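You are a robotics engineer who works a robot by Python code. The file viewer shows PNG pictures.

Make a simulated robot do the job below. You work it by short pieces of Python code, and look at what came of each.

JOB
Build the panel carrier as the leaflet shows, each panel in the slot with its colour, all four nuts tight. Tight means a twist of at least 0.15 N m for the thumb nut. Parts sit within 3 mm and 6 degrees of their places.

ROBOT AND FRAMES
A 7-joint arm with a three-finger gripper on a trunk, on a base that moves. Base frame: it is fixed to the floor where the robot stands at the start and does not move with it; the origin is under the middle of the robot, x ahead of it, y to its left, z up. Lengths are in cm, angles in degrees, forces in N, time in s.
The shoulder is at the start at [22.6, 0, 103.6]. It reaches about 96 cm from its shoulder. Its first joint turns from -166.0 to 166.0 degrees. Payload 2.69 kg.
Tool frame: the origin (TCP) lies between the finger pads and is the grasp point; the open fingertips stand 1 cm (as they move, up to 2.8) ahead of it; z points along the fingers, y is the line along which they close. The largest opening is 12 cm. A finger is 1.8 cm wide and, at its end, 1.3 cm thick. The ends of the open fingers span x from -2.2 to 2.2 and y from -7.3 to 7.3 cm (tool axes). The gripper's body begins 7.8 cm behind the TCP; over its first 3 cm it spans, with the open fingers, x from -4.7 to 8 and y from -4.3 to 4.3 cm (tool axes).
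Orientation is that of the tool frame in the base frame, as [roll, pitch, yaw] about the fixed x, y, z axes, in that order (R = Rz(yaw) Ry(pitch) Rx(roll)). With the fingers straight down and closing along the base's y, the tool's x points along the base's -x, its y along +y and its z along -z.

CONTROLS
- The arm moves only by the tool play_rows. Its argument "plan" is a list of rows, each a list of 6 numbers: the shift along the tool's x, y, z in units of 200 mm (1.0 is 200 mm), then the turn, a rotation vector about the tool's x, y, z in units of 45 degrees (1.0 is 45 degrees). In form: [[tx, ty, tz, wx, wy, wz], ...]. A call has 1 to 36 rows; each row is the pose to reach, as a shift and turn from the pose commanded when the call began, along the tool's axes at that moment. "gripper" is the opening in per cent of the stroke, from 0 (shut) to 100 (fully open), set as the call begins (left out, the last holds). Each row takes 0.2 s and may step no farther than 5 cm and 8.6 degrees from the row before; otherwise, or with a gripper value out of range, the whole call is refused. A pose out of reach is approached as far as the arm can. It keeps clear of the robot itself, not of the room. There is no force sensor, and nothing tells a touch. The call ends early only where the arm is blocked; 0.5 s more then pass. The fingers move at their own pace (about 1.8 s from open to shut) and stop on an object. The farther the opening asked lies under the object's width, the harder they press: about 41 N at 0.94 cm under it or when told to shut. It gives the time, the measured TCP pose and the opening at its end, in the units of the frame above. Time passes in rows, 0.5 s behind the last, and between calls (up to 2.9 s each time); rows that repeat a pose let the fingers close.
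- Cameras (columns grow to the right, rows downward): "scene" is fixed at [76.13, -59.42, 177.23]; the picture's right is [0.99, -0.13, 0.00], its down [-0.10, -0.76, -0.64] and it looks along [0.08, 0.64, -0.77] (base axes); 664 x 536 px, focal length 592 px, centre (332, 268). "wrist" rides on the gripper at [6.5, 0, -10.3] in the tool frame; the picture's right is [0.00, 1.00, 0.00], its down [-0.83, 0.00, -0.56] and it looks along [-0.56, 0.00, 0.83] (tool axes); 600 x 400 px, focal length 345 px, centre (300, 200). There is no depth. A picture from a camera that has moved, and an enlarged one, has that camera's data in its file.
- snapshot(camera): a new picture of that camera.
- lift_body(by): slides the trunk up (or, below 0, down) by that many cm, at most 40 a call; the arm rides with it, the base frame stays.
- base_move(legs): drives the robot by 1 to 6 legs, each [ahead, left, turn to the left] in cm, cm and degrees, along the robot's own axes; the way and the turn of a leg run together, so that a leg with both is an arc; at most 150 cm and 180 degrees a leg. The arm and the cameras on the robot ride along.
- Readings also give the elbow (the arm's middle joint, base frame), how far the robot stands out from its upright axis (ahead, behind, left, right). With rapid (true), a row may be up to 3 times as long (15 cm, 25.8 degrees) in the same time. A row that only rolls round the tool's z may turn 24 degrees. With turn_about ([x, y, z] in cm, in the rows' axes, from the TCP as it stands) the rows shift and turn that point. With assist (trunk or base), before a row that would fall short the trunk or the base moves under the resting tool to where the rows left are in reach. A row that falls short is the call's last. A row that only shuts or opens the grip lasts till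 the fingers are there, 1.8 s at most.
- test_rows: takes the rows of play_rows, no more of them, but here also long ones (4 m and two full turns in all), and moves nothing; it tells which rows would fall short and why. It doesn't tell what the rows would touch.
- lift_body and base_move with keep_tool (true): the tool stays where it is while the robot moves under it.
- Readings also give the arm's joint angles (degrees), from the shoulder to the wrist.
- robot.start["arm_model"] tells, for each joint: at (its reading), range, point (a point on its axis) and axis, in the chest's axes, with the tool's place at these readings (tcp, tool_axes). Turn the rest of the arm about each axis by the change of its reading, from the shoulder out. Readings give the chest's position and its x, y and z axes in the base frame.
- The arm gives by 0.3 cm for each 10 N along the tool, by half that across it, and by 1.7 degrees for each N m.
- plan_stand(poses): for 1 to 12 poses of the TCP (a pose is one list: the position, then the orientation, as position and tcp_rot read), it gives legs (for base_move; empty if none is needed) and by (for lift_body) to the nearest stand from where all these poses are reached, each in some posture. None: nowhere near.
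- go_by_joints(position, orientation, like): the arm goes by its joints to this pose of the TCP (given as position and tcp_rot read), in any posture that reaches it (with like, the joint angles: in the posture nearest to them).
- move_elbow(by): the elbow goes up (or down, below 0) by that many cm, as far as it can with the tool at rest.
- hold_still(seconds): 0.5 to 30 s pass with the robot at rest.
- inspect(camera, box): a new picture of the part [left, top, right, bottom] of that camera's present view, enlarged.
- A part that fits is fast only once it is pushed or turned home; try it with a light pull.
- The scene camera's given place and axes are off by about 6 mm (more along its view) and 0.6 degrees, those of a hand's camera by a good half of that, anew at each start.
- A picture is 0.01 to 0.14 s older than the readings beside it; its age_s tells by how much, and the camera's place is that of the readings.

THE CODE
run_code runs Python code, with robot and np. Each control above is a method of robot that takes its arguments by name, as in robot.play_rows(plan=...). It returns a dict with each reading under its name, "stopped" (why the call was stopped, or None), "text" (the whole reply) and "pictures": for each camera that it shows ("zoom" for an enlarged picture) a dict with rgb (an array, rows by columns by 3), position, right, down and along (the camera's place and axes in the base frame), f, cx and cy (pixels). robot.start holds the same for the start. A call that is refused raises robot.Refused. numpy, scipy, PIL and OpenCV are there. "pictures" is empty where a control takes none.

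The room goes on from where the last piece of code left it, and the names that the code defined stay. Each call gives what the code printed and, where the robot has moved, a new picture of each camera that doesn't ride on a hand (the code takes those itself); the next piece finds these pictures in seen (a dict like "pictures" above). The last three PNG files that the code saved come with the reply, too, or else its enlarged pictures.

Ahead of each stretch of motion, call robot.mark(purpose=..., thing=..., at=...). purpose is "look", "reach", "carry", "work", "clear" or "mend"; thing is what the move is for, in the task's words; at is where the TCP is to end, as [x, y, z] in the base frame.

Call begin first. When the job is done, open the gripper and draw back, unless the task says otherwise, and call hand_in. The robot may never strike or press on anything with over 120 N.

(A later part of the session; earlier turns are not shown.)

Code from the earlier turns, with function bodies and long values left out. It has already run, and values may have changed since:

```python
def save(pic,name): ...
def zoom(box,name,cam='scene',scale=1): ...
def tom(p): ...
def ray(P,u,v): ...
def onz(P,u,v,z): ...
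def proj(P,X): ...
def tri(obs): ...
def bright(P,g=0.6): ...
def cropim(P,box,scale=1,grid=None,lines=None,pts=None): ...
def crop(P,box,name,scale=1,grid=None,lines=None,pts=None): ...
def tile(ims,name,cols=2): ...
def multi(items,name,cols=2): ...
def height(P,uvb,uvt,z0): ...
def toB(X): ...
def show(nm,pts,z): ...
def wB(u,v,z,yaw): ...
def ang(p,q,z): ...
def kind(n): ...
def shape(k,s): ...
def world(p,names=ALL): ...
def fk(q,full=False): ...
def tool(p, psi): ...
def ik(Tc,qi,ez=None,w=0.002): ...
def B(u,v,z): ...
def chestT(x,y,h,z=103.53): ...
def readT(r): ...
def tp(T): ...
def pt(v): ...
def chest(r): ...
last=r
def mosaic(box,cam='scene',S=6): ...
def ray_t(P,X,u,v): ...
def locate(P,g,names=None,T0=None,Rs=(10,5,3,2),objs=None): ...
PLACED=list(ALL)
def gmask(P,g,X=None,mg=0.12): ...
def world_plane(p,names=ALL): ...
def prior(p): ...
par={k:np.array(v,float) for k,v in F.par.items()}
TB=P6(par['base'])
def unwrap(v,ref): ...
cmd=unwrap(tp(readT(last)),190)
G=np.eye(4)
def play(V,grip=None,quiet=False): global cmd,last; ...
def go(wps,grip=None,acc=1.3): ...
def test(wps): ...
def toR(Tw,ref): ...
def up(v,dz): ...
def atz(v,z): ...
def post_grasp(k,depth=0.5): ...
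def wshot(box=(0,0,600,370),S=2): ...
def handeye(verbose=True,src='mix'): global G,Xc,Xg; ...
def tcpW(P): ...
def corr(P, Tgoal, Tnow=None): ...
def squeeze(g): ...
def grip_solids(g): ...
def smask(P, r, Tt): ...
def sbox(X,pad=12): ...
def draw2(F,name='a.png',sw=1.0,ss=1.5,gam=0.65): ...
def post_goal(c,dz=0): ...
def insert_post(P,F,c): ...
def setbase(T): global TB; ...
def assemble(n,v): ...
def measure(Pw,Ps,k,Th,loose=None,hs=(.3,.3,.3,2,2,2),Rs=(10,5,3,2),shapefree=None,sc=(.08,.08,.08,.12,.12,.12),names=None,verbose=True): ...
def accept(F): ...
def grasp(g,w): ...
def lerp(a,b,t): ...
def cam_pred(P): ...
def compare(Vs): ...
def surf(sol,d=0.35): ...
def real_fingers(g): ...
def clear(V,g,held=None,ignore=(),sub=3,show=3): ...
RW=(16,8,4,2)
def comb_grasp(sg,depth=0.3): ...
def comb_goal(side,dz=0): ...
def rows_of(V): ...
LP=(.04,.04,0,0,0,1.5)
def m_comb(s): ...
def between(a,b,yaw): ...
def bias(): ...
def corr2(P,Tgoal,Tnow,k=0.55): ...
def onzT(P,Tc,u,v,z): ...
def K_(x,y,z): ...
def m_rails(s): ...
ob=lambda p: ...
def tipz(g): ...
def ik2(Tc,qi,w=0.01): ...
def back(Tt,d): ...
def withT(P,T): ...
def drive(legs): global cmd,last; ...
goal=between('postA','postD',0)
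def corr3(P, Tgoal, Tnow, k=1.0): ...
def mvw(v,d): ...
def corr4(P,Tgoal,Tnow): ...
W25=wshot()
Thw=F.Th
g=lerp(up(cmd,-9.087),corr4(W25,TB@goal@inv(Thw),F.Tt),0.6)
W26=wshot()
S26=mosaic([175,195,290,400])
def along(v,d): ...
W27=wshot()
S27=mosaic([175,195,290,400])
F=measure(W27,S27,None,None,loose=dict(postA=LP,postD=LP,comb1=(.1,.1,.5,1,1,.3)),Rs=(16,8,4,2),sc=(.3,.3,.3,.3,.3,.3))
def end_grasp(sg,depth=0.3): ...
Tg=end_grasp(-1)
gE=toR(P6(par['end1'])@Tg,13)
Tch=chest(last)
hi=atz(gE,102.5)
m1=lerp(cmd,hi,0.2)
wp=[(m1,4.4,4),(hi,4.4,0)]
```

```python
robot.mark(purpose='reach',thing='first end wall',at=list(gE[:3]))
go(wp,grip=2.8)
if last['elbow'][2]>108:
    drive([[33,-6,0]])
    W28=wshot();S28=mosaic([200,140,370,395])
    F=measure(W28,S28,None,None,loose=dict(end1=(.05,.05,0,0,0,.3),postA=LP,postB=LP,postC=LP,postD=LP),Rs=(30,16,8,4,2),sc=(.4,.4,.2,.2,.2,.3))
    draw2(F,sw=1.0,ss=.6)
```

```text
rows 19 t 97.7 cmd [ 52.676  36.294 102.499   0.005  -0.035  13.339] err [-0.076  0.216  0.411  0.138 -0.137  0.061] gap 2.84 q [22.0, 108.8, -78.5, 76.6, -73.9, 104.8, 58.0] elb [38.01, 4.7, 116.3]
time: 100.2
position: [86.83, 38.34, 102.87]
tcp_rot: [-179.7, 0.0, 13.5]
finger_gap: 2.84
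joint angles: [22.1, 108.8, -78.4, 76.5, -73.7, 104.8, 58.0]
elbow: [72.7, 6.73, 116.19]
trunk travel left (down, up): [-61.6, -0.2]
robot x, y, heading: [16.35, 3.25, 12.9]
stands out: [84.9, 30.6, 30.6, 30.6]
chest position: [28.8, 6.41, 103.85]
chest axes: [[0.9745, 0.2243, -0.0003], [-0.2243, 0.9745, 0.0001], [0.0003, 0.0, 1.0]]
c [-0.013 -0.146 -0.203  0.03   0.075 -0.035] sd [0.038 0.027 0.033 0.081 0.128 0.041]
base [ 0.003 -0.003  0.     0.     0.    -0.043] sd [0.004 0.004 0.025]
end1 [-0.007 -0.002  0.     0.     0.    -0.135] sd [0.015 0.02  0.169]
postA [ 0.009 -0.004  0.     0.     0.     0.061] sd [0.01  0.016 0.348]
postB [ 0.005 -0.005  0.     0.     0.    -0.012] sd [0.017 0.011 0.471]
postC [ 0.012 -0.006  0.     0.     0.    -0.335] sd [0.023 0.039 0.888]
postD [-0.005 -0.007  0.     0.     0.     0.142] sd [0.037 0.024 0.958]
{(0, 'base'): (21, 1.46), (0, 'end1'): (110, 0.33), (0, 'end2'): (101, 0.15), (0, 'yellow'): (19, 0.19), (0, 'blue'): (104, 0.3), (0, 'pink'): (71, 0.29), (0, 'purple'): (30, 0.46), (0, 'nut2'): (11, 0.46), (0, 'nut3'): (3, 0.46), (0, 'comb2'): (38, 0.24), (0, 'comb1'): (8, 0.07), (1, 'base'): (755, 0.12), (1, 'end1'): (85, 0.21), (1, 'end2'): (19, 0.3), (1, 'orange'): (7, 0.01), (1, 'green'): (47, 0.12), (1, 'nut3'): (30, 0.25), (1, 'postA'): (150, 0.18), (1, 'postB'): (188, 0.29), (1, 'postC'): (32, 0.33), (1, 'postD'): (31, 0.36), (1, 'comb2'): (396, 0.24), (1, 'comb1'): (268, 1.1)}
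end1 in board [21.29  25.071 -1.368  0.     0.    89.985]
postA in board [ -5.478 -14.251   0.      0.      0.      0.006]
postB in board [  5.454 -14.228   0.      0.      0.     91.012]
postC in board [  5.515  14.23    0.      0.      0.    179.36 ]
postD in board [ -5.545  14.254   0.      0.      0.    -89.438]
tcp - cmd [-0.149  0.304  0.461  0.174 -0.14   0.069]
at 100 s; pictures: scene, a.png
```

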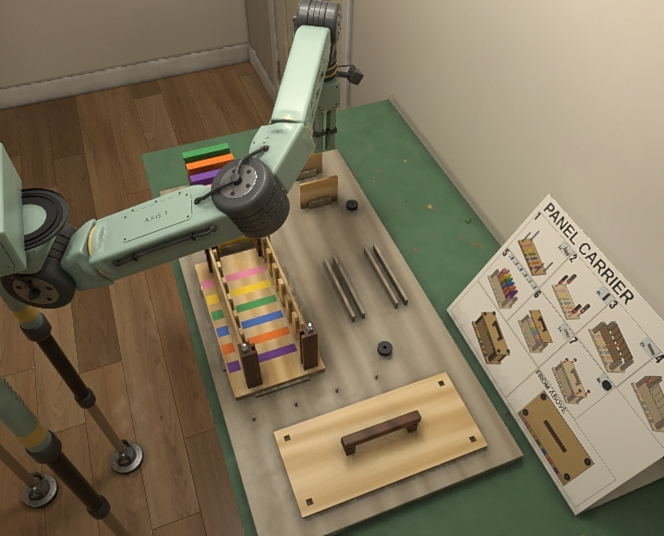

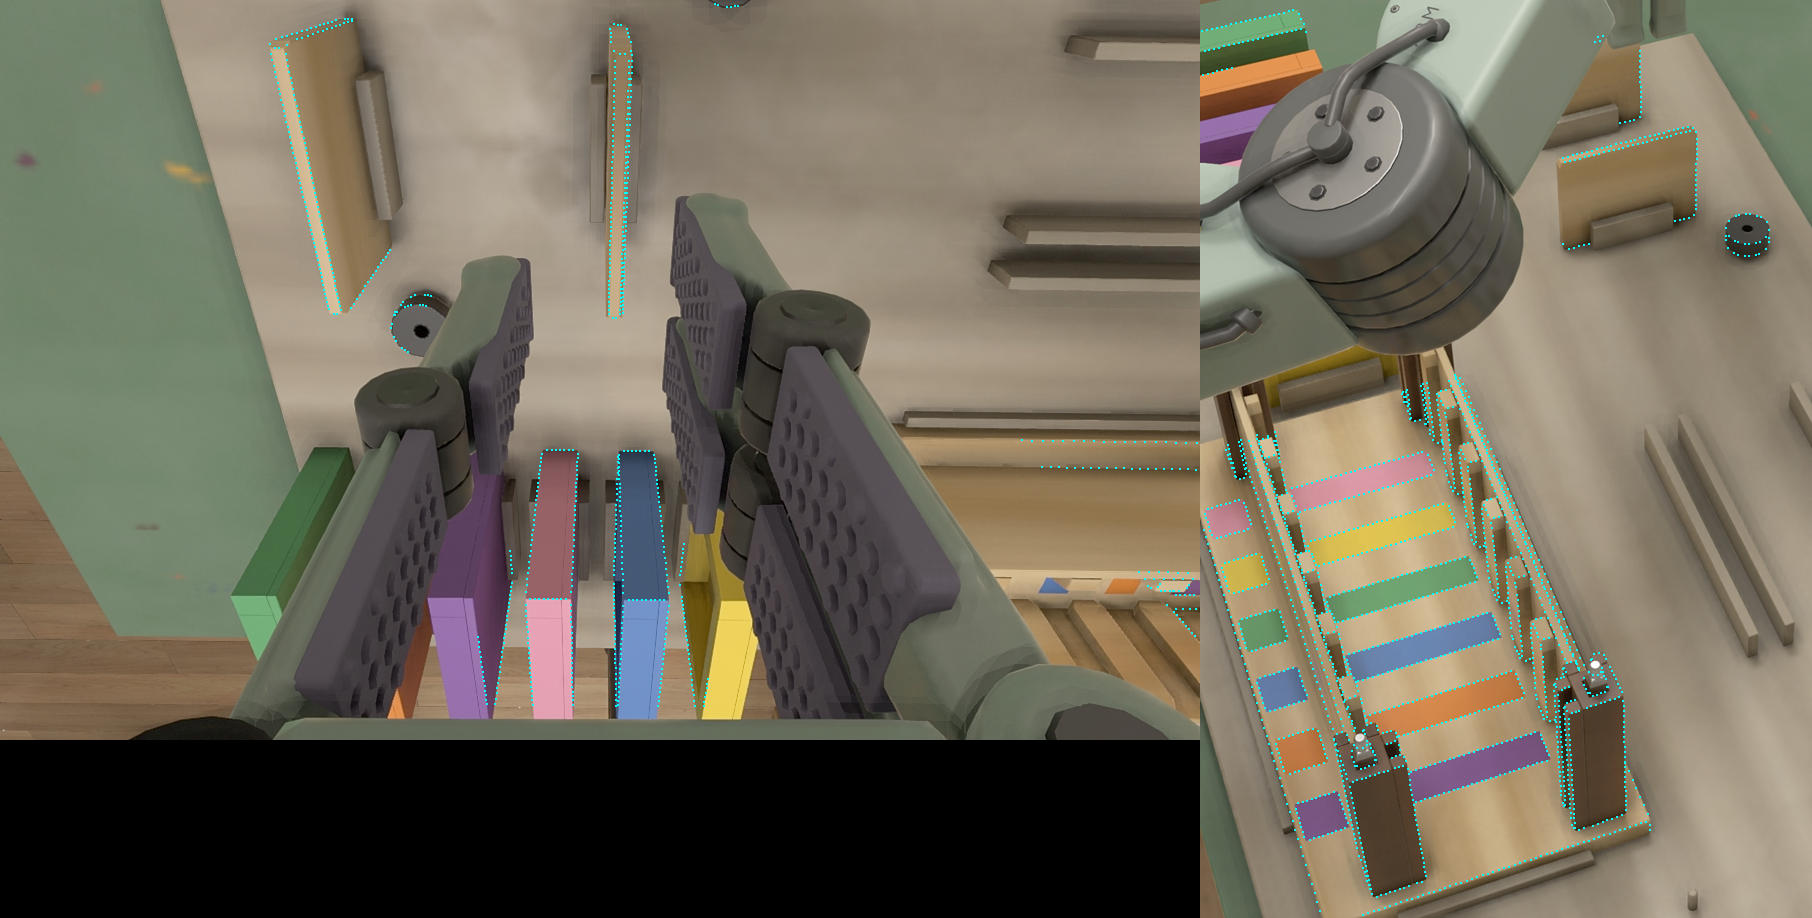

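```python
accept(F)
off=unwrap(tp(inv(G)@F.Tt),cmd[5])-cmd;off[3:]*=0.5
cmd=cmd+off;W28['cmd']=cmd.copy()
V2=[W28]
def bias():
    return np.sum([unwrap(tp(inv(G)@tcpW(P)),P['cmd'][5])-P['cmd'] for P in V2][-12:],0)/(min(len(V2),12)+0.5)
g=toR(P6(par['end1'])@Tg,13)
go([(up(g,4.5),3.5,2),(g,2.0,0)])
squeeze(0)
PLACED.remove('end1')
goal=between('postA','postB',90);print(toP6(goal))
pre=toR(TB@goal@T_([0,0,10.95])@Tg,13)
wp=[(up(cmd,3),1.6,0),(atz(cmd,pre[2]+2.2),4.2,6.0),(up(pre,2.2),4.4,0.8),(pre,1.3,0)]
res=clear(route(cmd,wp),0.6,('end',inv(Tg)))
if last['finger_gap']>0.3 and min(d for (a,b),(d,i) in res.items() if b not in('mat','racks'))>0.45:
    robot.mark(purpose='carry',thing='first end wall',at=list(up(pre,-11)[:3]))
    go(wp)
    W29=wshot();S29=mosaic([225,285,335,395])
    F=measure(W29,S29,'end',inv(Tg),loose=dict(postA=LP,postB=LP),Rs=RW,sc=(.15,)*6,hs=(.2,.2,.2,1,1,1),shapefree=[0,1,2])
    draw2(F,sw=1.0,ss=1.1)
```

```text
rows 7 t 102.7 cmd [86.19  37.704 90.792  0.005 -0.035 13.204] err [0.02  0.096 0.058 0.286 0.105 0.296] gap 2.84 q [26.3, 100.1, -85.1, 87.9, -79.9, 94.9, 62.0] elb [73.95, 3.83, 110.66]
rows 1 t 103.9 cmd [86.19  37.704 90.792  0.005 -0.035 13.204] err [ 0.02   0.086  0.058  0.19   0.08  -0.204] gap 0.58 q [26.3, 100.1, -85.2, 87.9, -79.9, 94.9, 62.5] elb [73.95, 3.83, 110.66]
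[ -0.012 -14.24    0.      0.      0.     90.121]
clearance: [(('held', 'racks'), 0.02, 1), (('held', 'mat'), 0.2, 0), (('held', 'postA'), 0.6, 19), (('held', 'postB'), 0.6, 19), (('held', 'base'), 0.73, 19), (('hand', 'racks'), 2.33, 0)] rows 20
rows 20 t 108.3 cmd [ 74.434  -5.437 103.099   0.005  -0.035  13.34 ] err [-0.064 -0.043 -0.039 -0.126  0.109  0.16 ] gap 0.58 q [97.3, 109.1, -65.3, 115.0, -61.7, 102.7, 24.6] elb [45.16, -24.46, 116.82]
c [-0.008  0.007 -0.008  0.011  0.013 -0.047] sd [0.019 0.016 0.015 0.039 0.07  0.04 ]
h [-0.017  0.021 -0.094 -0.191  0.228 -0.042] sd [0.03  0.021 0.052 0.212 0.244 0.097]
s [0.295 4.418 7.18  0.09  0.126 0.3  ] sd [0.005 0.015 0.051]
base [-0.028 -0.003  0.     0.     0.     0.09 ] sd [0.01  0.007 0.052]
postA [ 0.009  0.016  0.     0.     0.    -0.018] sd [0.012 0.017 0.359]
postB [-0.005 -0.001  0.     0.     0.     0.007] sd [0.015 0.011 0.436]
{(0, 'base'): (360, 0.21), (0, 'lid'): (102, 0.14), (0, 'postA'): (10, 0.56), (0, 'postB'): (42, 0.39), (0, 'comb2'): (60, 1.02), (0, 'comb1'): (282, 0.34), (0, 'held'): (157, 0.36), (1, 'base'): (257, 0.32), (1, 'postA'): (142, 0.19), (1, 'postB'): (170, 0.24), (1, 'comb2'): (22, 0.28), (1, 'comb1'): (133, 0.55), (1, 'held'): (133, 0.31)}
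postA in board [ -5.469 -14.235   0.      0.      0.     -0.013]
postB in board [  5.455 -14.234   0.      0.      0.     91.019]
held in board [ -0.046 -14.236  10.821  -0.29   -0.132  90.115]
tcp - cmd [-0.017  0.023 -0.036 -0.074  0.043  0.126]
at 108 s; pictures: scene, a.png
```

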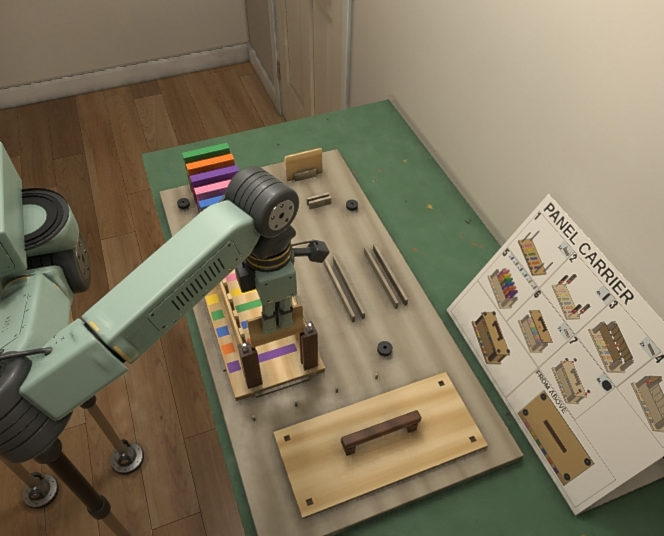

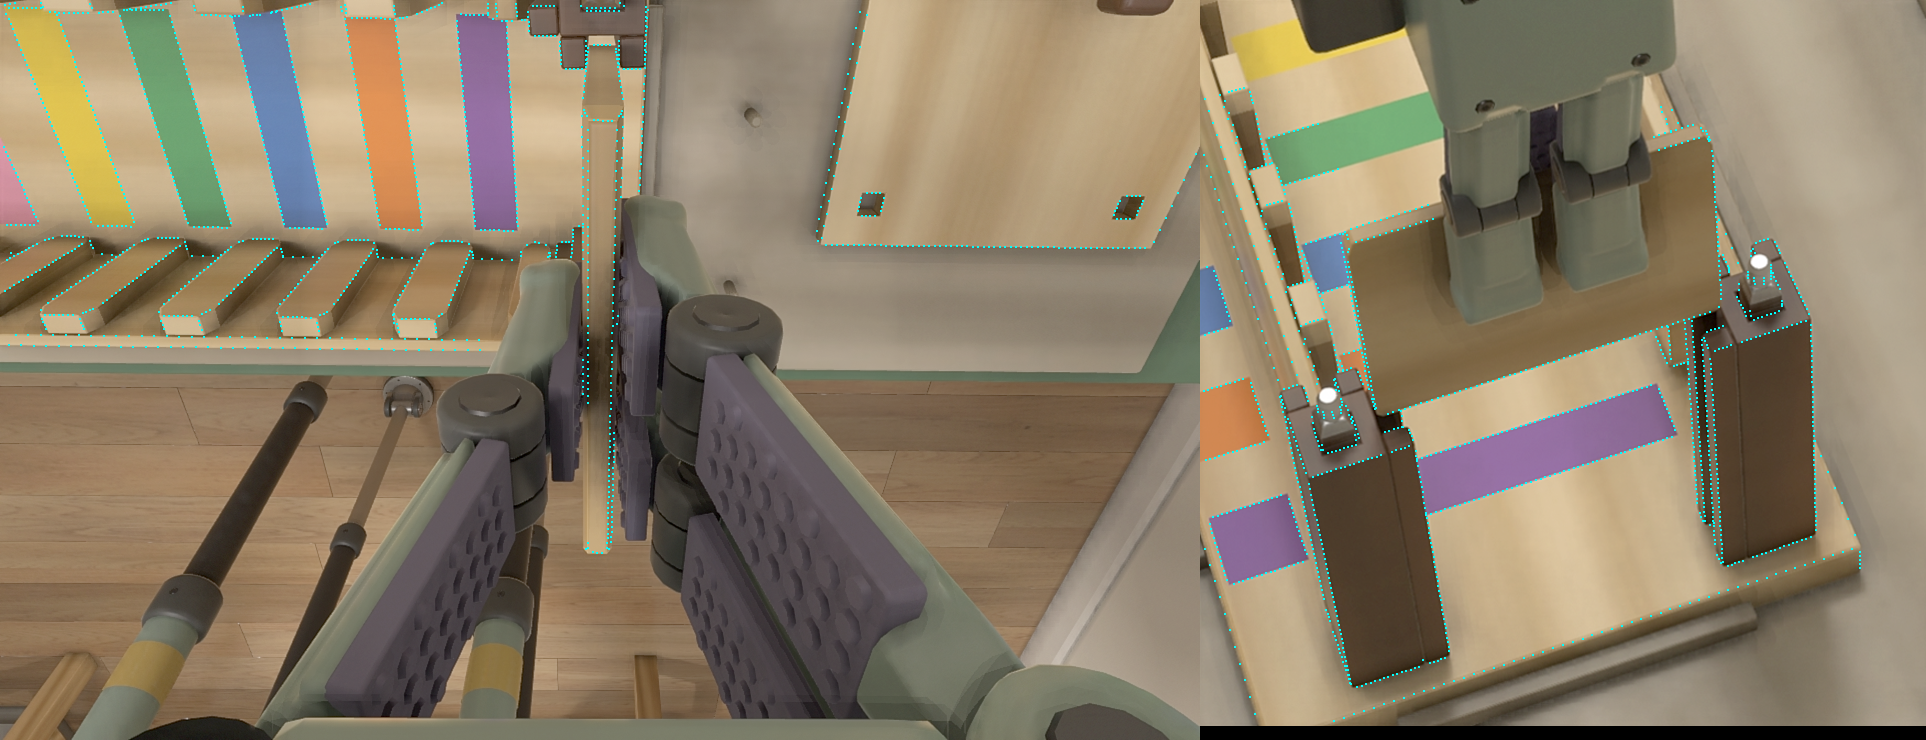

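```python
LC=(.06,.06,0,0,.6,.25)
F=measure(W29,S29,'end',F.Th,loose=dict(postA=LP,postB=LP,comb1=LC,comb2=LC),Rs=(5,3,2,1.5),sc=(.15,)*6,hs=(.2,.2,.2,1,1,1))
accept(F);V2.append(W29);Th=F.Th
goal=between('postA','postB',90)
g=corr2(W29,TB@goal@inv(Th),F.Tt,0.7);print(g-cmd)
go([(up(g,10.7),0.4,0.05),(up(g,9.3),0.55,0)])
W30=wshot();S30=mosaic([225,285,335,395])
F=measure(W30,S30,'end',Th,loose=dict(postA=LP,postB=LP,comb1=LC,comb2=LC),Rs=(10,5,3,2),sc=(.15,)*6,hs=(.2,.2,.3,1,2,1))
draw2(F,sw=1.0,ss=1.1)
```

```text
c [-0.008  0.017 -0.013  0.025  0.015 -0.047] sd [0.018 0.017 0.015 0.04  0.067 0.037]
h [ 0.004 -0.006  0.007  0.055  0.001 -0.036] sd [0.018 0.019 0.034 0.218 0.146 0.089]
base [ 0.002 -0.002  0.     0.     0.     0.009] sd [0.011 0.007 0.053]
postA [-0.002  0.01   0.     0.     0.     0.053] sd [0.012 0.017 0.359]
postB [-0.004  0.01   0.     0.     0.     0.075] sd [0.016 0.011 0.439]
comb1 [-0.041 -0.023  0.     0.     0.038 -0.025] sd [0.015 0.014 0.124 0.081]
comb2 [-0.003 -0.002  0.     0.    -0.063 -0.059] sd [0.029 0.022 0.238 0.126]
{(0, 'base'): (360, 0.09), (0, 'lid'): (102, 0.08), (0, 'postA'): (10, 0.58), (0, 'postB'): (42, 0.48), (0, 'comb2'): (56, 0.22), (0, 'comb1'): (283, 0.19), (0, 'held'): (151, 0.33), (1, 'base'): (257, 0.13), (1, 'postA'): (140, 0.2), (1, 'postB'): (170, 0.24), (1, 'comb2'): (21, 0.34), (1, 'comb1'): (131, 0.18), (1, 'held'): (120, 0.19)}
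postA in board [ -5.48  -14.241   0.      0.      0.      0.058]
postB in board [  5.444 -14.232   0.      0.      0.     91.087]
comb1 in board [-5.521 -0.072  0.     0.     0.038 -0.175]
comb2 in board [  5.504  -0.088   0.      0.      0.063 179.741]
held in board [ -0.049 -14.241  10.833  -0.277  -0.08   90.161]
tcp - cmd [-0.014  0.013 -0.03  -0.06   0.045  0.127]
[  0.05   -0.015 -10.838   0.23    0.157  -0.094]
rows 4 t 109.5 cmd [ 74.485  -5.452 101.561   0.236   0.122  13.246] err [ 0.075 -0.098 -0.041  0.2   -0.223  0.255] gap 0.58 q [97.5, 107.7, -66.7, 116.2, -63.0, 101.5, 24.8] elb [44.99, -24.8, 116.01]
c [0.04  0.06  0.007 0.083 0.023 0.015] sd [0.016 0.014 0.015 0.038 0.063 0.037]
h [ 0.005 -0.004  0.008 -0.091 -0.079 -0.053] sd [0.018 0.025 0.033 0.219 0.15  0.092]
base [-0.    -0.001  0.     0.     0.    -0.002] sd [0.012 0.007 0.055]
postA [-0.003 -0.     0.     0.     0.    -0.439] sd [0.012 0.018 0.354]
postB [-0.    -0.001  0.     0.     0.    -0.021] sd [0.014 0.011 0.428]
comb1 [-0.002  0.001  0.     0.     0.028  0.021] sd [0.016 0.014 0.128 0.088]
comb2 [-0.009 -0.005  0.     0.     0.092  0.007] sd [0.027 0.017 0.24  0.122]
{(0, 'base'): (358, 0.11), (0, 'lid'): (106, 0.1), (0, 'postA'): (6, 0.17), (0, 'postB'): (49, 0.51), (0, 'comb2'): (82, 0.17), (0, 'comb1'): (266, 0.2), (0, 'held'): (149, 0.4), (1, 'base'): (260, 0.13), (1, 'postA'): (140, 0.17), (1, 'postB'): (162, 0.26), (1, 'comb2'): (10, 0.73), (1, 'comb1'): (112, 0.16), (1, 'held'): (120, 0.26)}
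postA in board [ -5.483 -14.241   0.      0.      0.     -0.381]
postB in board [  5.445 -14.232   0.      0.      0.     91.066]
comb1 in board [-5.522 -0.072  0.     0.     0.066 -0.154]
comb2 in board [  5.513  -0.083  -0.     -0.     -0.029 179.747]
held in board [  0.043 -14.299   9.305   0.304  -0.323  90.034]
tcp - cmd [ 0.032 -0.077 -0.028  0.233 -0.147  0.147]
at 110 s; pictures: scene, a.png
```

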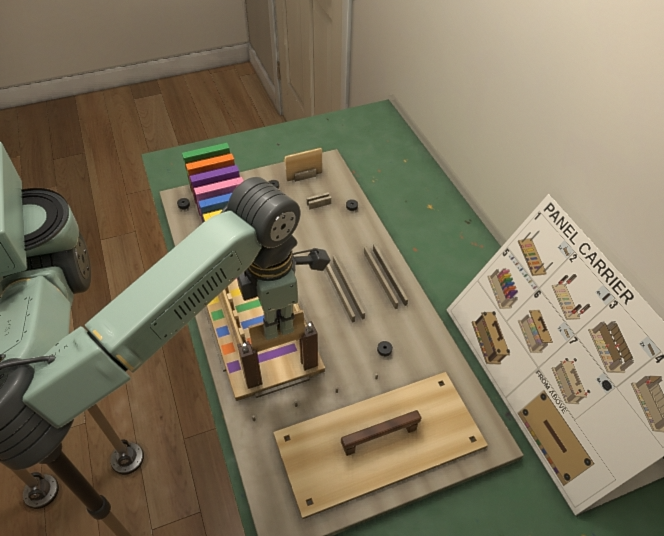

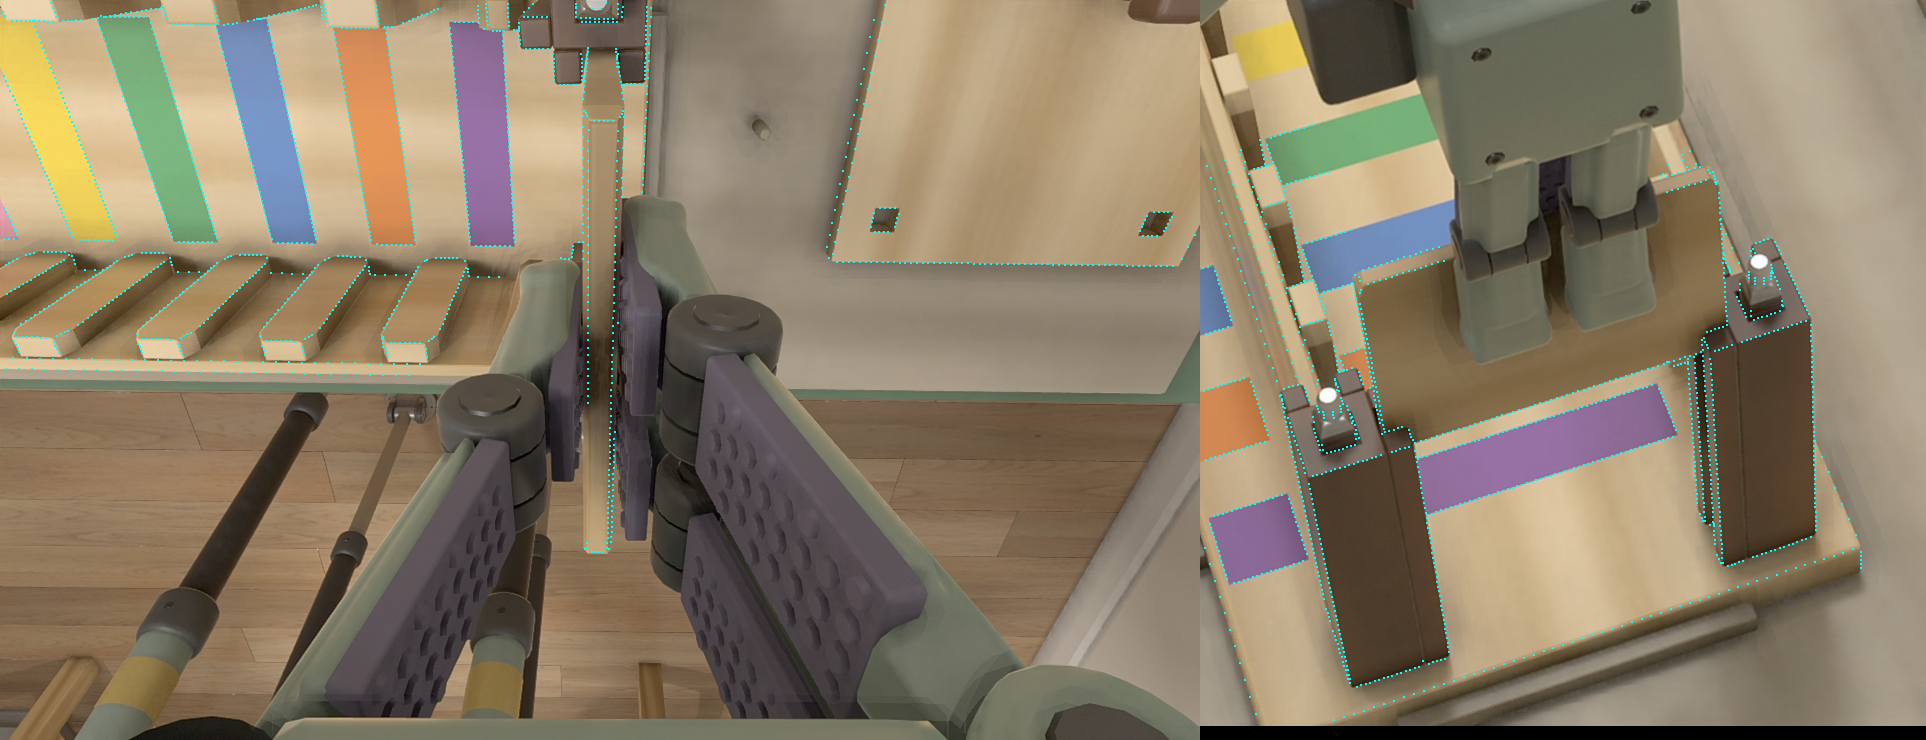

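```python
accept(F);V2.append(W30);Th=F.Th
g=corr2(W30,TB@goal@inv(Th),F.Tt,0.4);print(g-cmd)
go([(up(g,8.4),1.0,0.2),(up(g,1.2),2.2,0),(up(g,-0.05),0.8,0)])
W31=wshot();S31=mosaic([225,300,335,400])
F=measure(W31,S31,'end',Th,loose=dict(postA=LP,postB=LP,comb1=LC,comb2=LC),Rs=(10,5,3,2),sc=(.15,)*6,hs=(.2,.2,.3,1,2,1))
draw2(F,sw=1.0,ss=1.1)
```

```text
[-0.022  0.057 -9.312 -0.275  0.187  0.047]
rows 8 t 111.3 cmd [74.462 -5.395 92.199 -0.039  0.309 13.293] err [ 0.028 -0.145  0.091  0.039 -0.309  0.207] gap 0.58 q [98.2, 101.8, -76.8, 123.6, -72.9, 94.2, 26.9] elb [45.3, -26.0, 111.96]
c [ 0.032  0.02   0.056 -0.021  0.019 -0.015] sd [0.01  0.011 0.011 0.03  0.052 0.057]
h [-0.005 -0.024  0.079 -0.075 -0.014  0.032] sd [0.033 0.087 0.054 0.573 0.266 0.13 ]
base [-0.003  0.006  0.     0.     0.     0.008] sd [0.019 0.011 0.076]
postA [ 0.002 -0.004  0.     0.     0.    -0.055] sd [0.012 0.014 0.348]
postB [-0.004 -0.006  0.     0.     0.     0.132] sd [0.006 0.008 0.263]
comb1 [-0.002  0.006  0.     0.    -0.08  -0.022] sd [0.021 0.015 0.181 0.142]
comb2 [ 0.002  0.004  0.     0.    -0.041 -0.014] sd [0.023 0.009 0.186 0.121]
{(0, 'base'): (308, 0.13), (0, 'lid'): (91, 0.11), (0, 'postA'): (47, 0.78), (0, 'postB'): (135, 0.53), (0, 'comb2'): (111, 0.23), (0, 'comb1'): (188, 0.16), (0, 'held'): (116, 0.49), (1, 'base'): (129, 0.31), (1, 'postA'): (128, 0.31), (1, 'postB'): (79, 0.45), (1, 'comb1'): (2, 1.1), (1, 'held'): (43, 0.15)}
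postA in board [ -5.481 -14.245   0.      0.      0.     -0.436]
postB in board [  5.45  -14.236   0.      0.      0.     91.198]
comb1 in board [-5.525 -0.066  0.    -0.    -0.014 -0.176]
comb2 in board [  5.51   -0.087  -0.      0.      0.012 179.733]
held in board [  0.009 -14.257   0.033  -0.14   -0.181  90.089]
tcp - cmd [ 0.003 -0.035 -0.017  0.012 -0.227  0.128]
at 111 s; pictures: scene, a.png
```

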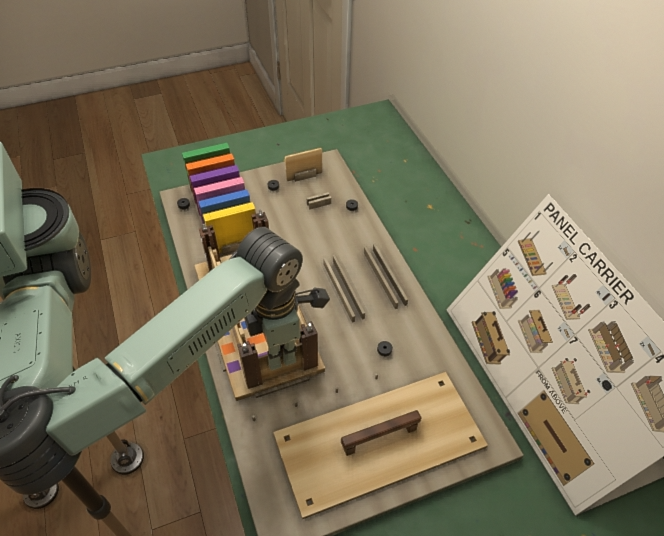

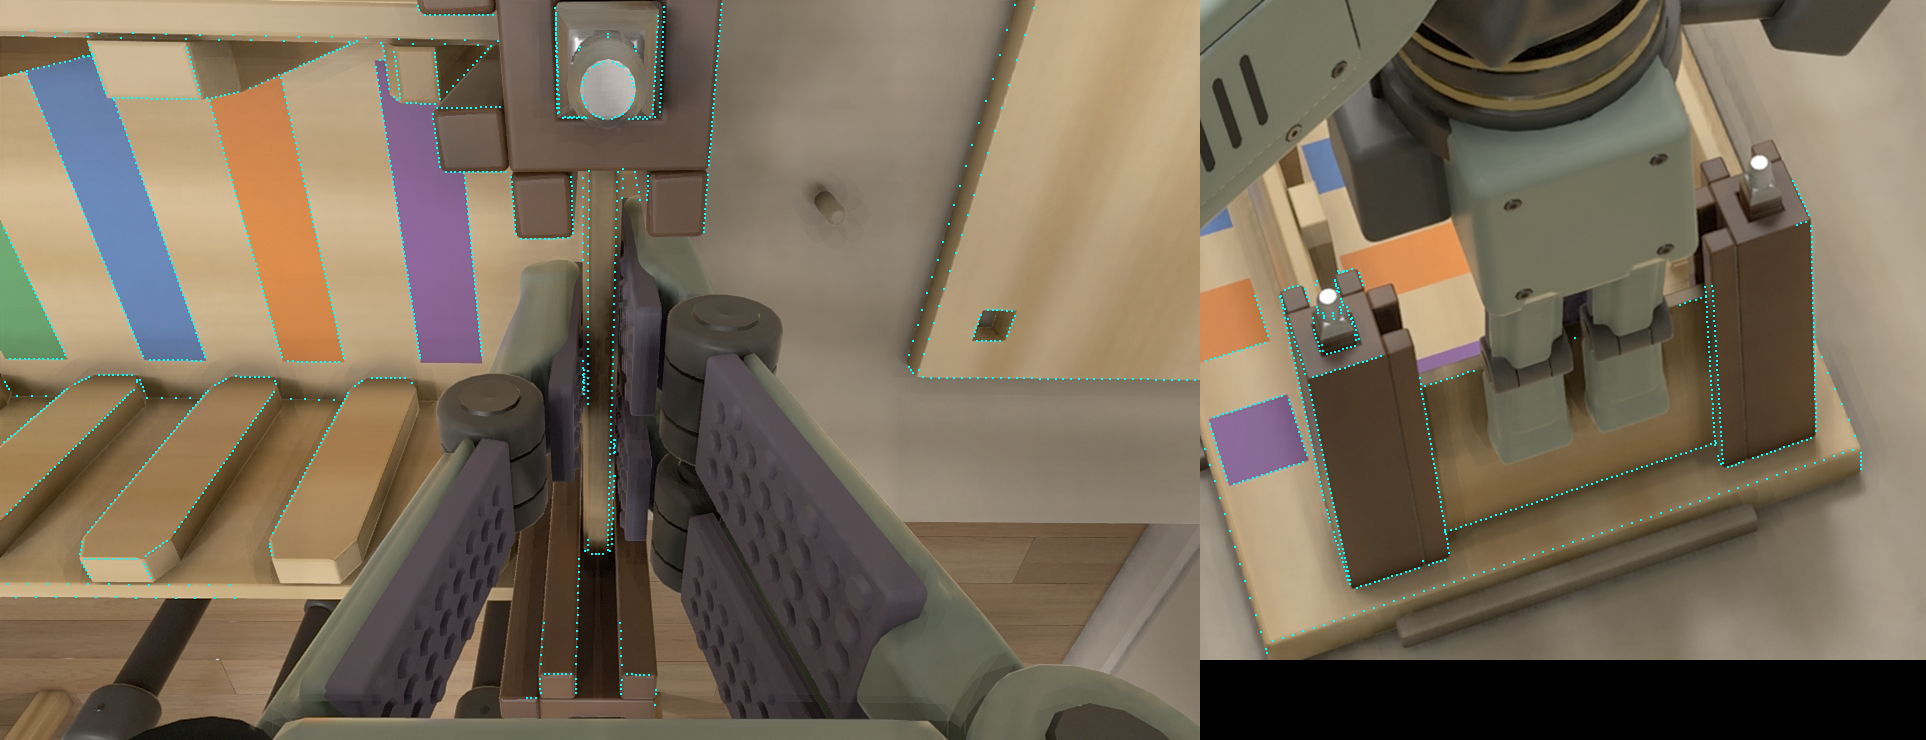

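```python
accept(F);V2.append(W31);assemble('end1',[0,-14.25,0,0,0,90.1])
g=toR(P6(par['end2'])@Tg,13)-bias()
wp=[(atz(cmd,102),4.2,3),(atz(lerp(cmd,g,0.75),101.5),4.4,4),(up(g,6),4.4,3),(g,2.0,0)]
res=clear(route(cmd,wp),2.6)
robot.mark(purpose='clear',thing='first end wall',at=list(atz(cmd,102)[:3]))
squeeze(2.6)
robot.mark(purpose='reach',thing='second end wall',at=list(g[:3]))
go(wp)
W32=wshot();F=measure(W32,None,None,None,loose=dict(end2=(.05,.05,0,0,0,.3)),Rs=RW,sc=(.15,)*6)
print('goal-now',corr(W32,F.L['end2']@Tg)-cmd)
draw2(F,sw=1.0)
```

```text
clearance: [(('hand', 'end1'), 0.95, 0), (('hand', 'end2'), 0.97, 21), (('hand', 'postB'), 1.36, 1), (('hand', 'postA'), 1.43, 0), (('hand', 'racks'), 2.04, 21), (('hand', 'base'), 2.44, 5)] rows 22
rows 1 t 112.1 cmd [74.462 -5.395 92.199 -0.039  0.309 13.293] err [ 0.058 -0.015 -0.159  0.043  0.103  0.206] gap 2.59 q [98.0, 101.8, -77.1, 123.3, -72.7, 94.4, 26.8] elb [45.05, -26.29, 112.12]
rows 22 t 116.9 cmd [83.914 47.47  90.808 -0.055  0.054 13.165] err [ 0.036  0.04  -0.088  0.152 -0.031  0.235] gap 2.59 q [11.6, 105.4, -93.3, 77.4, -74.2, 90.1, 64.9] elb [73.29, 12.94, 113.04]
c [ 0.023 -0.058 -0.062  0.043  0.002  0.017] sd [0.043 0.031 0.053 0.122 0.114 0.104]
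base [ 0.007 -0.     0.     0.     0.    -0.013] sd [0.118 0.15  0.366]
end2 [ 0.011 -0.006  0.     0.     0.    -0.054] sd [0.031 0.036 0.125]
{(0, 'base'): (1, 0.12), (0, 'end2'): (241, 0.29), (0, 'purple'): (24, 0.42), (0, 'orange'): (32, 0.26), (0, 'green'): (20, 0.5), (0, 'nut2'): (18, 0.23)}
end2 in board [21.309 35.084 -1.368  0.     0.    89.986]
tcp - cmd [ 0.021  0.126  0.002  0.13  -0.009  0.146]
goal-now [-0.013 -0.135 -0.018 -0.07  -0.079 -0.103]
at 117 s; pictures: scene, a.png
```

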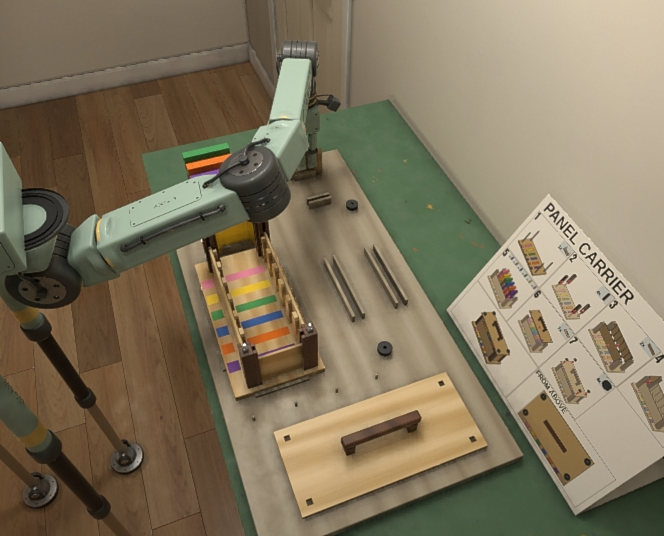

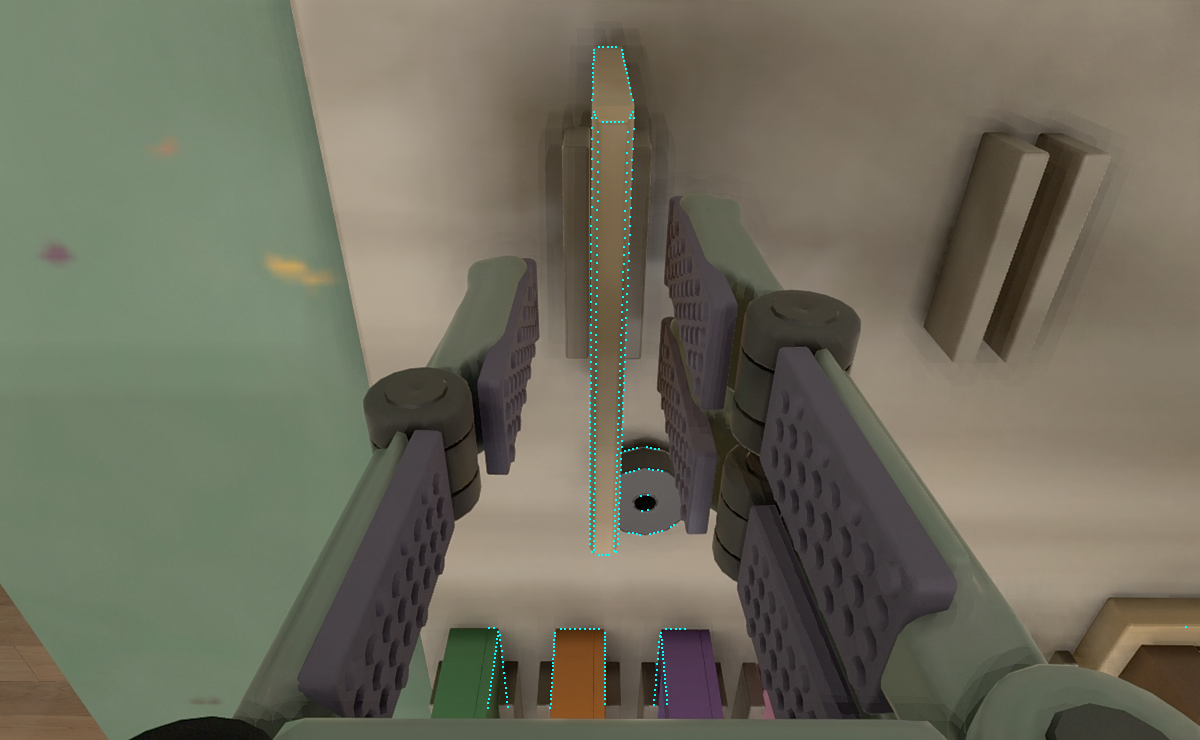

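```python
V2.append(W32);par['end2']=toP6(F.L['end2'])
grasp(corr2(W32,P6(par['end2'])@Tg,F.Tt,0.7),0)
PLACED.remove('end2')
goal=between('postD','postC',90);print(toP6(goal))
pre=toR(TB@goal@T_([0,0,11.0])@Tg,13)-bias()
wp=[(up(cmd,3),1.6,0),(atz(cmd,pre[2]+2.2),4.2,6.0),(up(pre,2.2),4.4,0.8),(pre,1.3,0)]
res=clear(route(cmd,wp),0.6,('end',inv(Tg)))
if last['finger_gap']>0.3 and min(d for (a,b),(d,i) in res.items() if b not in('mat','racks'))>0.45:
    robot.mark(purpose='carry',thing='second end wall',at=list(up(pre,-11)[:3]))
    go(wp)
    W33=wshot();S33=mosaic([195,175,285,275])
    F=measure(W33,S33,'end',inv(Tg),loose=dict(postC=LP,postD=LP,comb1=LC,comb2=LC),Rs=RW,sc=(.15,)*6,hs=(.2,.2,.2,1,1,1))
    draw2(F,sw=1.0,ss=1.1)
```

```text
rows 2 t 117.6 cmd [83.906 47.371 90.795 -0.107 -0.006 13.074] err [ 0.064 -0.011  0.015  0.205  0.029  0.326] gap 0.6 q [11.9, 105.4, -93.3, 77.7, -74.2, 90.0, 65.0] elb [73.22, 12.83, 113.36]
[-0.015 14.242  0.     0.     0.    89.876]
clearance: [(('held', 'racks'), -0.06, 1), (('held', 'mat'), 0.21, 0), (('held', 'postC'), 0.66, 15), (('held', 'postD'), 0.67, 15), (('held', 'base'), 0.71, 15), (('hand', 'racks'), 2.34, 0)] rows 16
rows 16 t 121.1 cmd [ 67.905  22.286 103.161  -0.068   0.04   13.005] err [-0.185 -0.206 -0.021 -0.225 -0.107 -0.105] gap 0.6 q [58.8, 111.7, -60.4, 125.1, -55.0, 99.6, 75.2] elb [63.74, -12.75, 118.85]
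c [-0.046  0.02  -0.012 -0.084  0.007 -0.011] sd [0.017 0.013 0.012 0.036 0.08  0.047]
h [-0.029 -0.034 -0.015 -0.193  0.218  0.058] sd [0.024 0.023 0.029 0.294 0.194 0.09 ]
base [0.003 0.003 0.    0.    0.    0.017] sd [0.019 0.012 0.081]
postC [ 0.009  0.008  0.     0.     0.    -0.061] sd [0.017 0.019 0.414]
postD [ 0.    -0.002  0.     0.     0.     0.032] sd [0.035 0.039 1.292]
comb1 [ 0.008 -0.03   0.     0.    -0.104  0.039] sd [0.022 0.018 0.182 0.112]
comb2 [ 0.01  -0.001  0.     0.    -0.055  0.074] sd [0.024 0.022 0.173 0.099]
{(0, 'base'): (378, 0.11), (0, 'yellow'): (116, 0.34), (0, 'blue'): (110, 0.41), (0, 'pink'): (107, 0.16), (0, 'purple'): (48, 0.22), (0, 'orange'): (1, 0.13), (0, 'nut1'): (4, 0.4), (0, 'postC'): (29, 0.22), (0, 'postD'): (11, 0.71), (0, 'comb2'): (59, 0.37), (0, 'comb1'): (241, 0.18), (0, 'held'): (183, 0.37), (1, 'base'): (73, 0.35), (1, 'yellow'): (12, 0.43), (1, 'pink'): (11, 0.11), (1, 'nut2'): (28, 0.19), (1, 'postC'): (196, 0.22), (1, 'comb2'): (184, 0.23), (1, 'held'): (49, 0.15)}
postC in board [  5.506  14.222   0.      0.      0.    179.299]
postD in board [ -5.548  14.254   0.      0.      0.    -89.406]
comb1 in board [-5.516 -0.096  0.    -0.    -0.118 -0.137]
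comb2 in board [  5.5    -0.086  -0.      0.      0.067 179.806]
held in board [-0.148 14.128 10.975 -0.454 -0.142 89.757]
tcp - cmd [-0.138 -0.084 -0.024 -0.167 -0.079 -0.055]
at 121 s; pictures: scene, a.png
```

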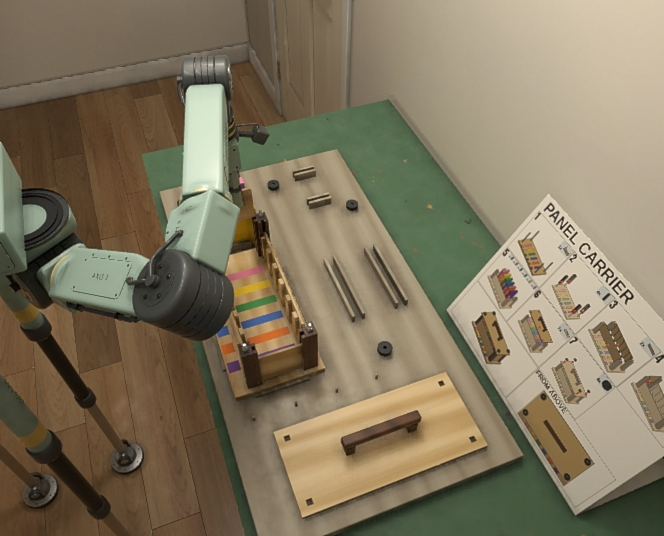

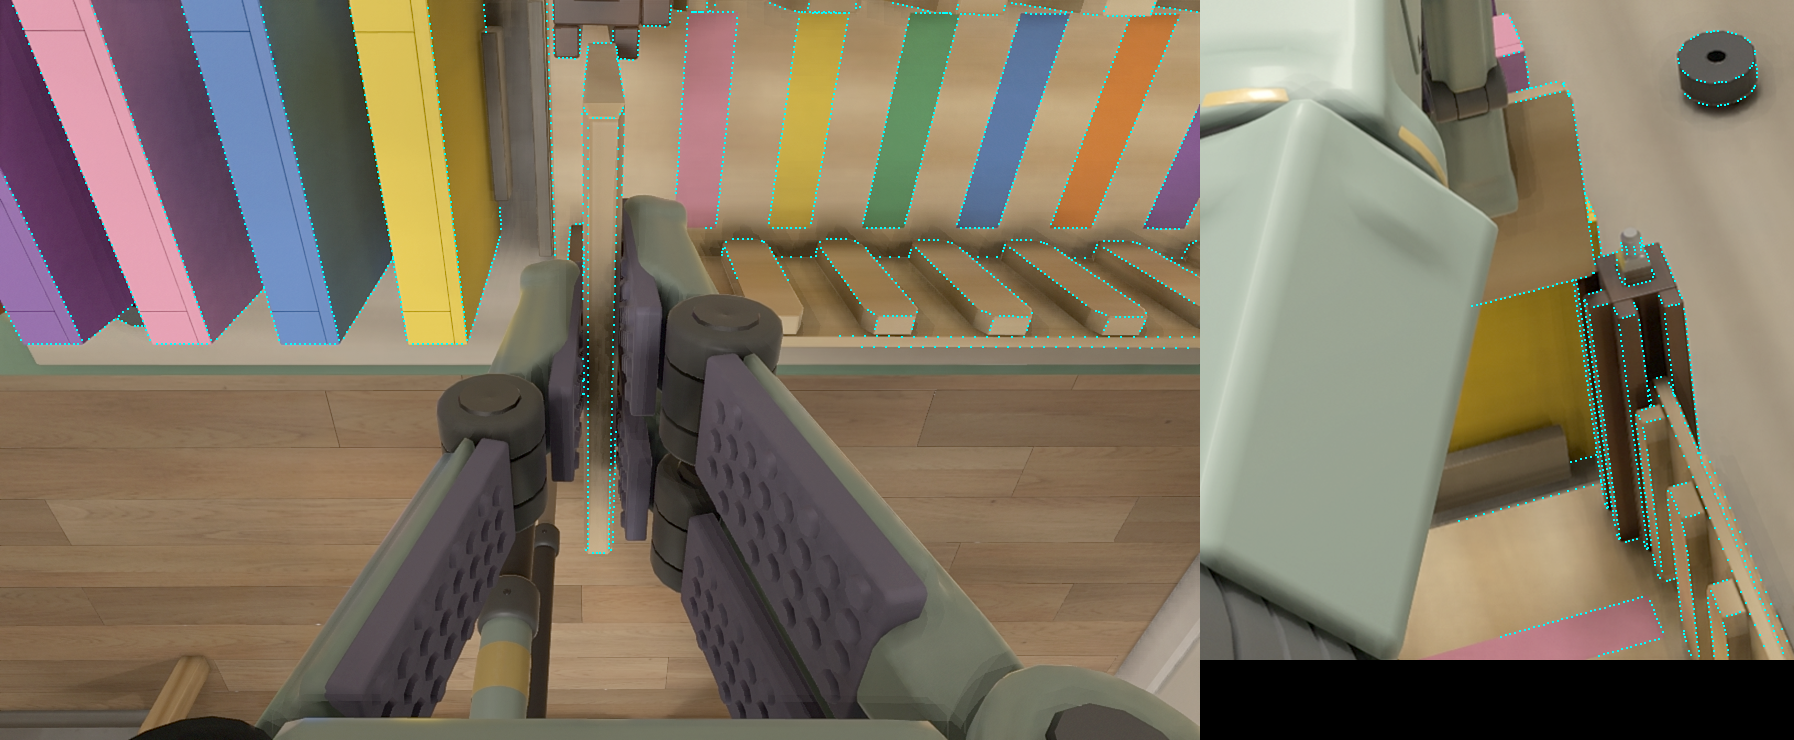

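```python
accept(F);V2.append(W33);Th=F.Th
goal=between('postD','postC',90)
g=corr2(W33,TB@goal@inv(Th),F.Tt,0.6);print(g-cmd)
go([(up(g,10.75),0.4,0.05),(up(g,9.3),0.55,0)])
W34=wshot();S34=mosaic([195,175,285,275])
F=measure(W34,S34,'end',Th,loose=dict(postC=LP,postD=LP,comb1=LC,comb2=LC),Rs=(10,5,3,2),sc=(.15,)*6,hs=(.2,.2,.3,1,2,1))
draw2(F,sw=1.0,ss=1.1)
```

```text
[  0.085   0.058 -10.978   0.328   0.241   0.026]
rows 4 t 122.1 cmd [ 67.991  22.345 101.483   0.26    0.281  13.031] err [-0.031 -0.135 -0.233 -0.043 -0.334 -0.231] gap 0.6 q [58.9, 110.5, -62.4, 126.8, -57.0, 97.8, 75.4] elb [63.99, -13.09, 117.99]
c [-0.008 -0.031  0.009 -0.002  0.085 -0.037] sd [0.013 0.011 0.012 0.034 0.074 0.045]
h [-0.008 -0.012  0.032 -0.099  0.069  0.003] sd [0.029 0.037 0.028 0.33  0.238 0.091]
base [-0.004  0.003  0.     0.     0.    -0.019] sd [0.019 0.012 0.076]
postC [0.001 0.001 0.    0.    0.    0.039] sd [0.014 0.016 0.401]
postD [ 0.003 -0.002  0.     0.     0.    -0.026] sd [0.037 0.039 1.396]
comb1 [-0.003 -0.006  0.     0.     0.006  0.018] sd [0.023 0.019 0.178 0.119]
comb2 [ 0.001  0.006  0.     0.    -0.017  0.004] sd [0.024 0.016 0.164 0.099]
{(0, 'base'): (359, 0.1), (0, 'yellow'): (115, 0.39), (0, 'blue'): (116, 0.41), (0, 'pink'): (107, 0.14), (0, 'purple'): (30, 0.25), (0, 'nut1'): (2, 0.45), (0, 'postC'): (49, 0.29), (0, 'postD'): (5, 0.64), (0, 'comb2'): (88, 0.3), (0, 'comb1'): (221, 0.18), (0, 'held'): (180, 0.41), (1, 'base'): (72, 0.32), (1, 'yellow'): (8, 0.3), (1, 'blue'): (7, 0.13), (1, 'pink'): (6, 0.16), (1, 'nut2'): (28, 0.19), (1, 'postC'): (185, 0.24), (1, 'comb2'): (184, 0.21), (1, 'held'): (41, 0.12)}
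postC in board [  5.505  14.222   0.      0.      0.    179.337]
postD in board [ -5.55   14.25    0.      0.      0.    -89.432]
comb1 in board [-5.519 -0.103  0.    -0.    -0.113 -0.119]
comb2 in board [  5.499  -0.092  -0.      0.      0.083 179.81 ]
held in board [ 0.096 14.239  9.215 -0.08  -0.348 89.783]
tcp - cmd [-0.023 -0.024 -0.138 -0.039 -0.324 -0.076]
at 122 s; pictures: scene, a.png
```

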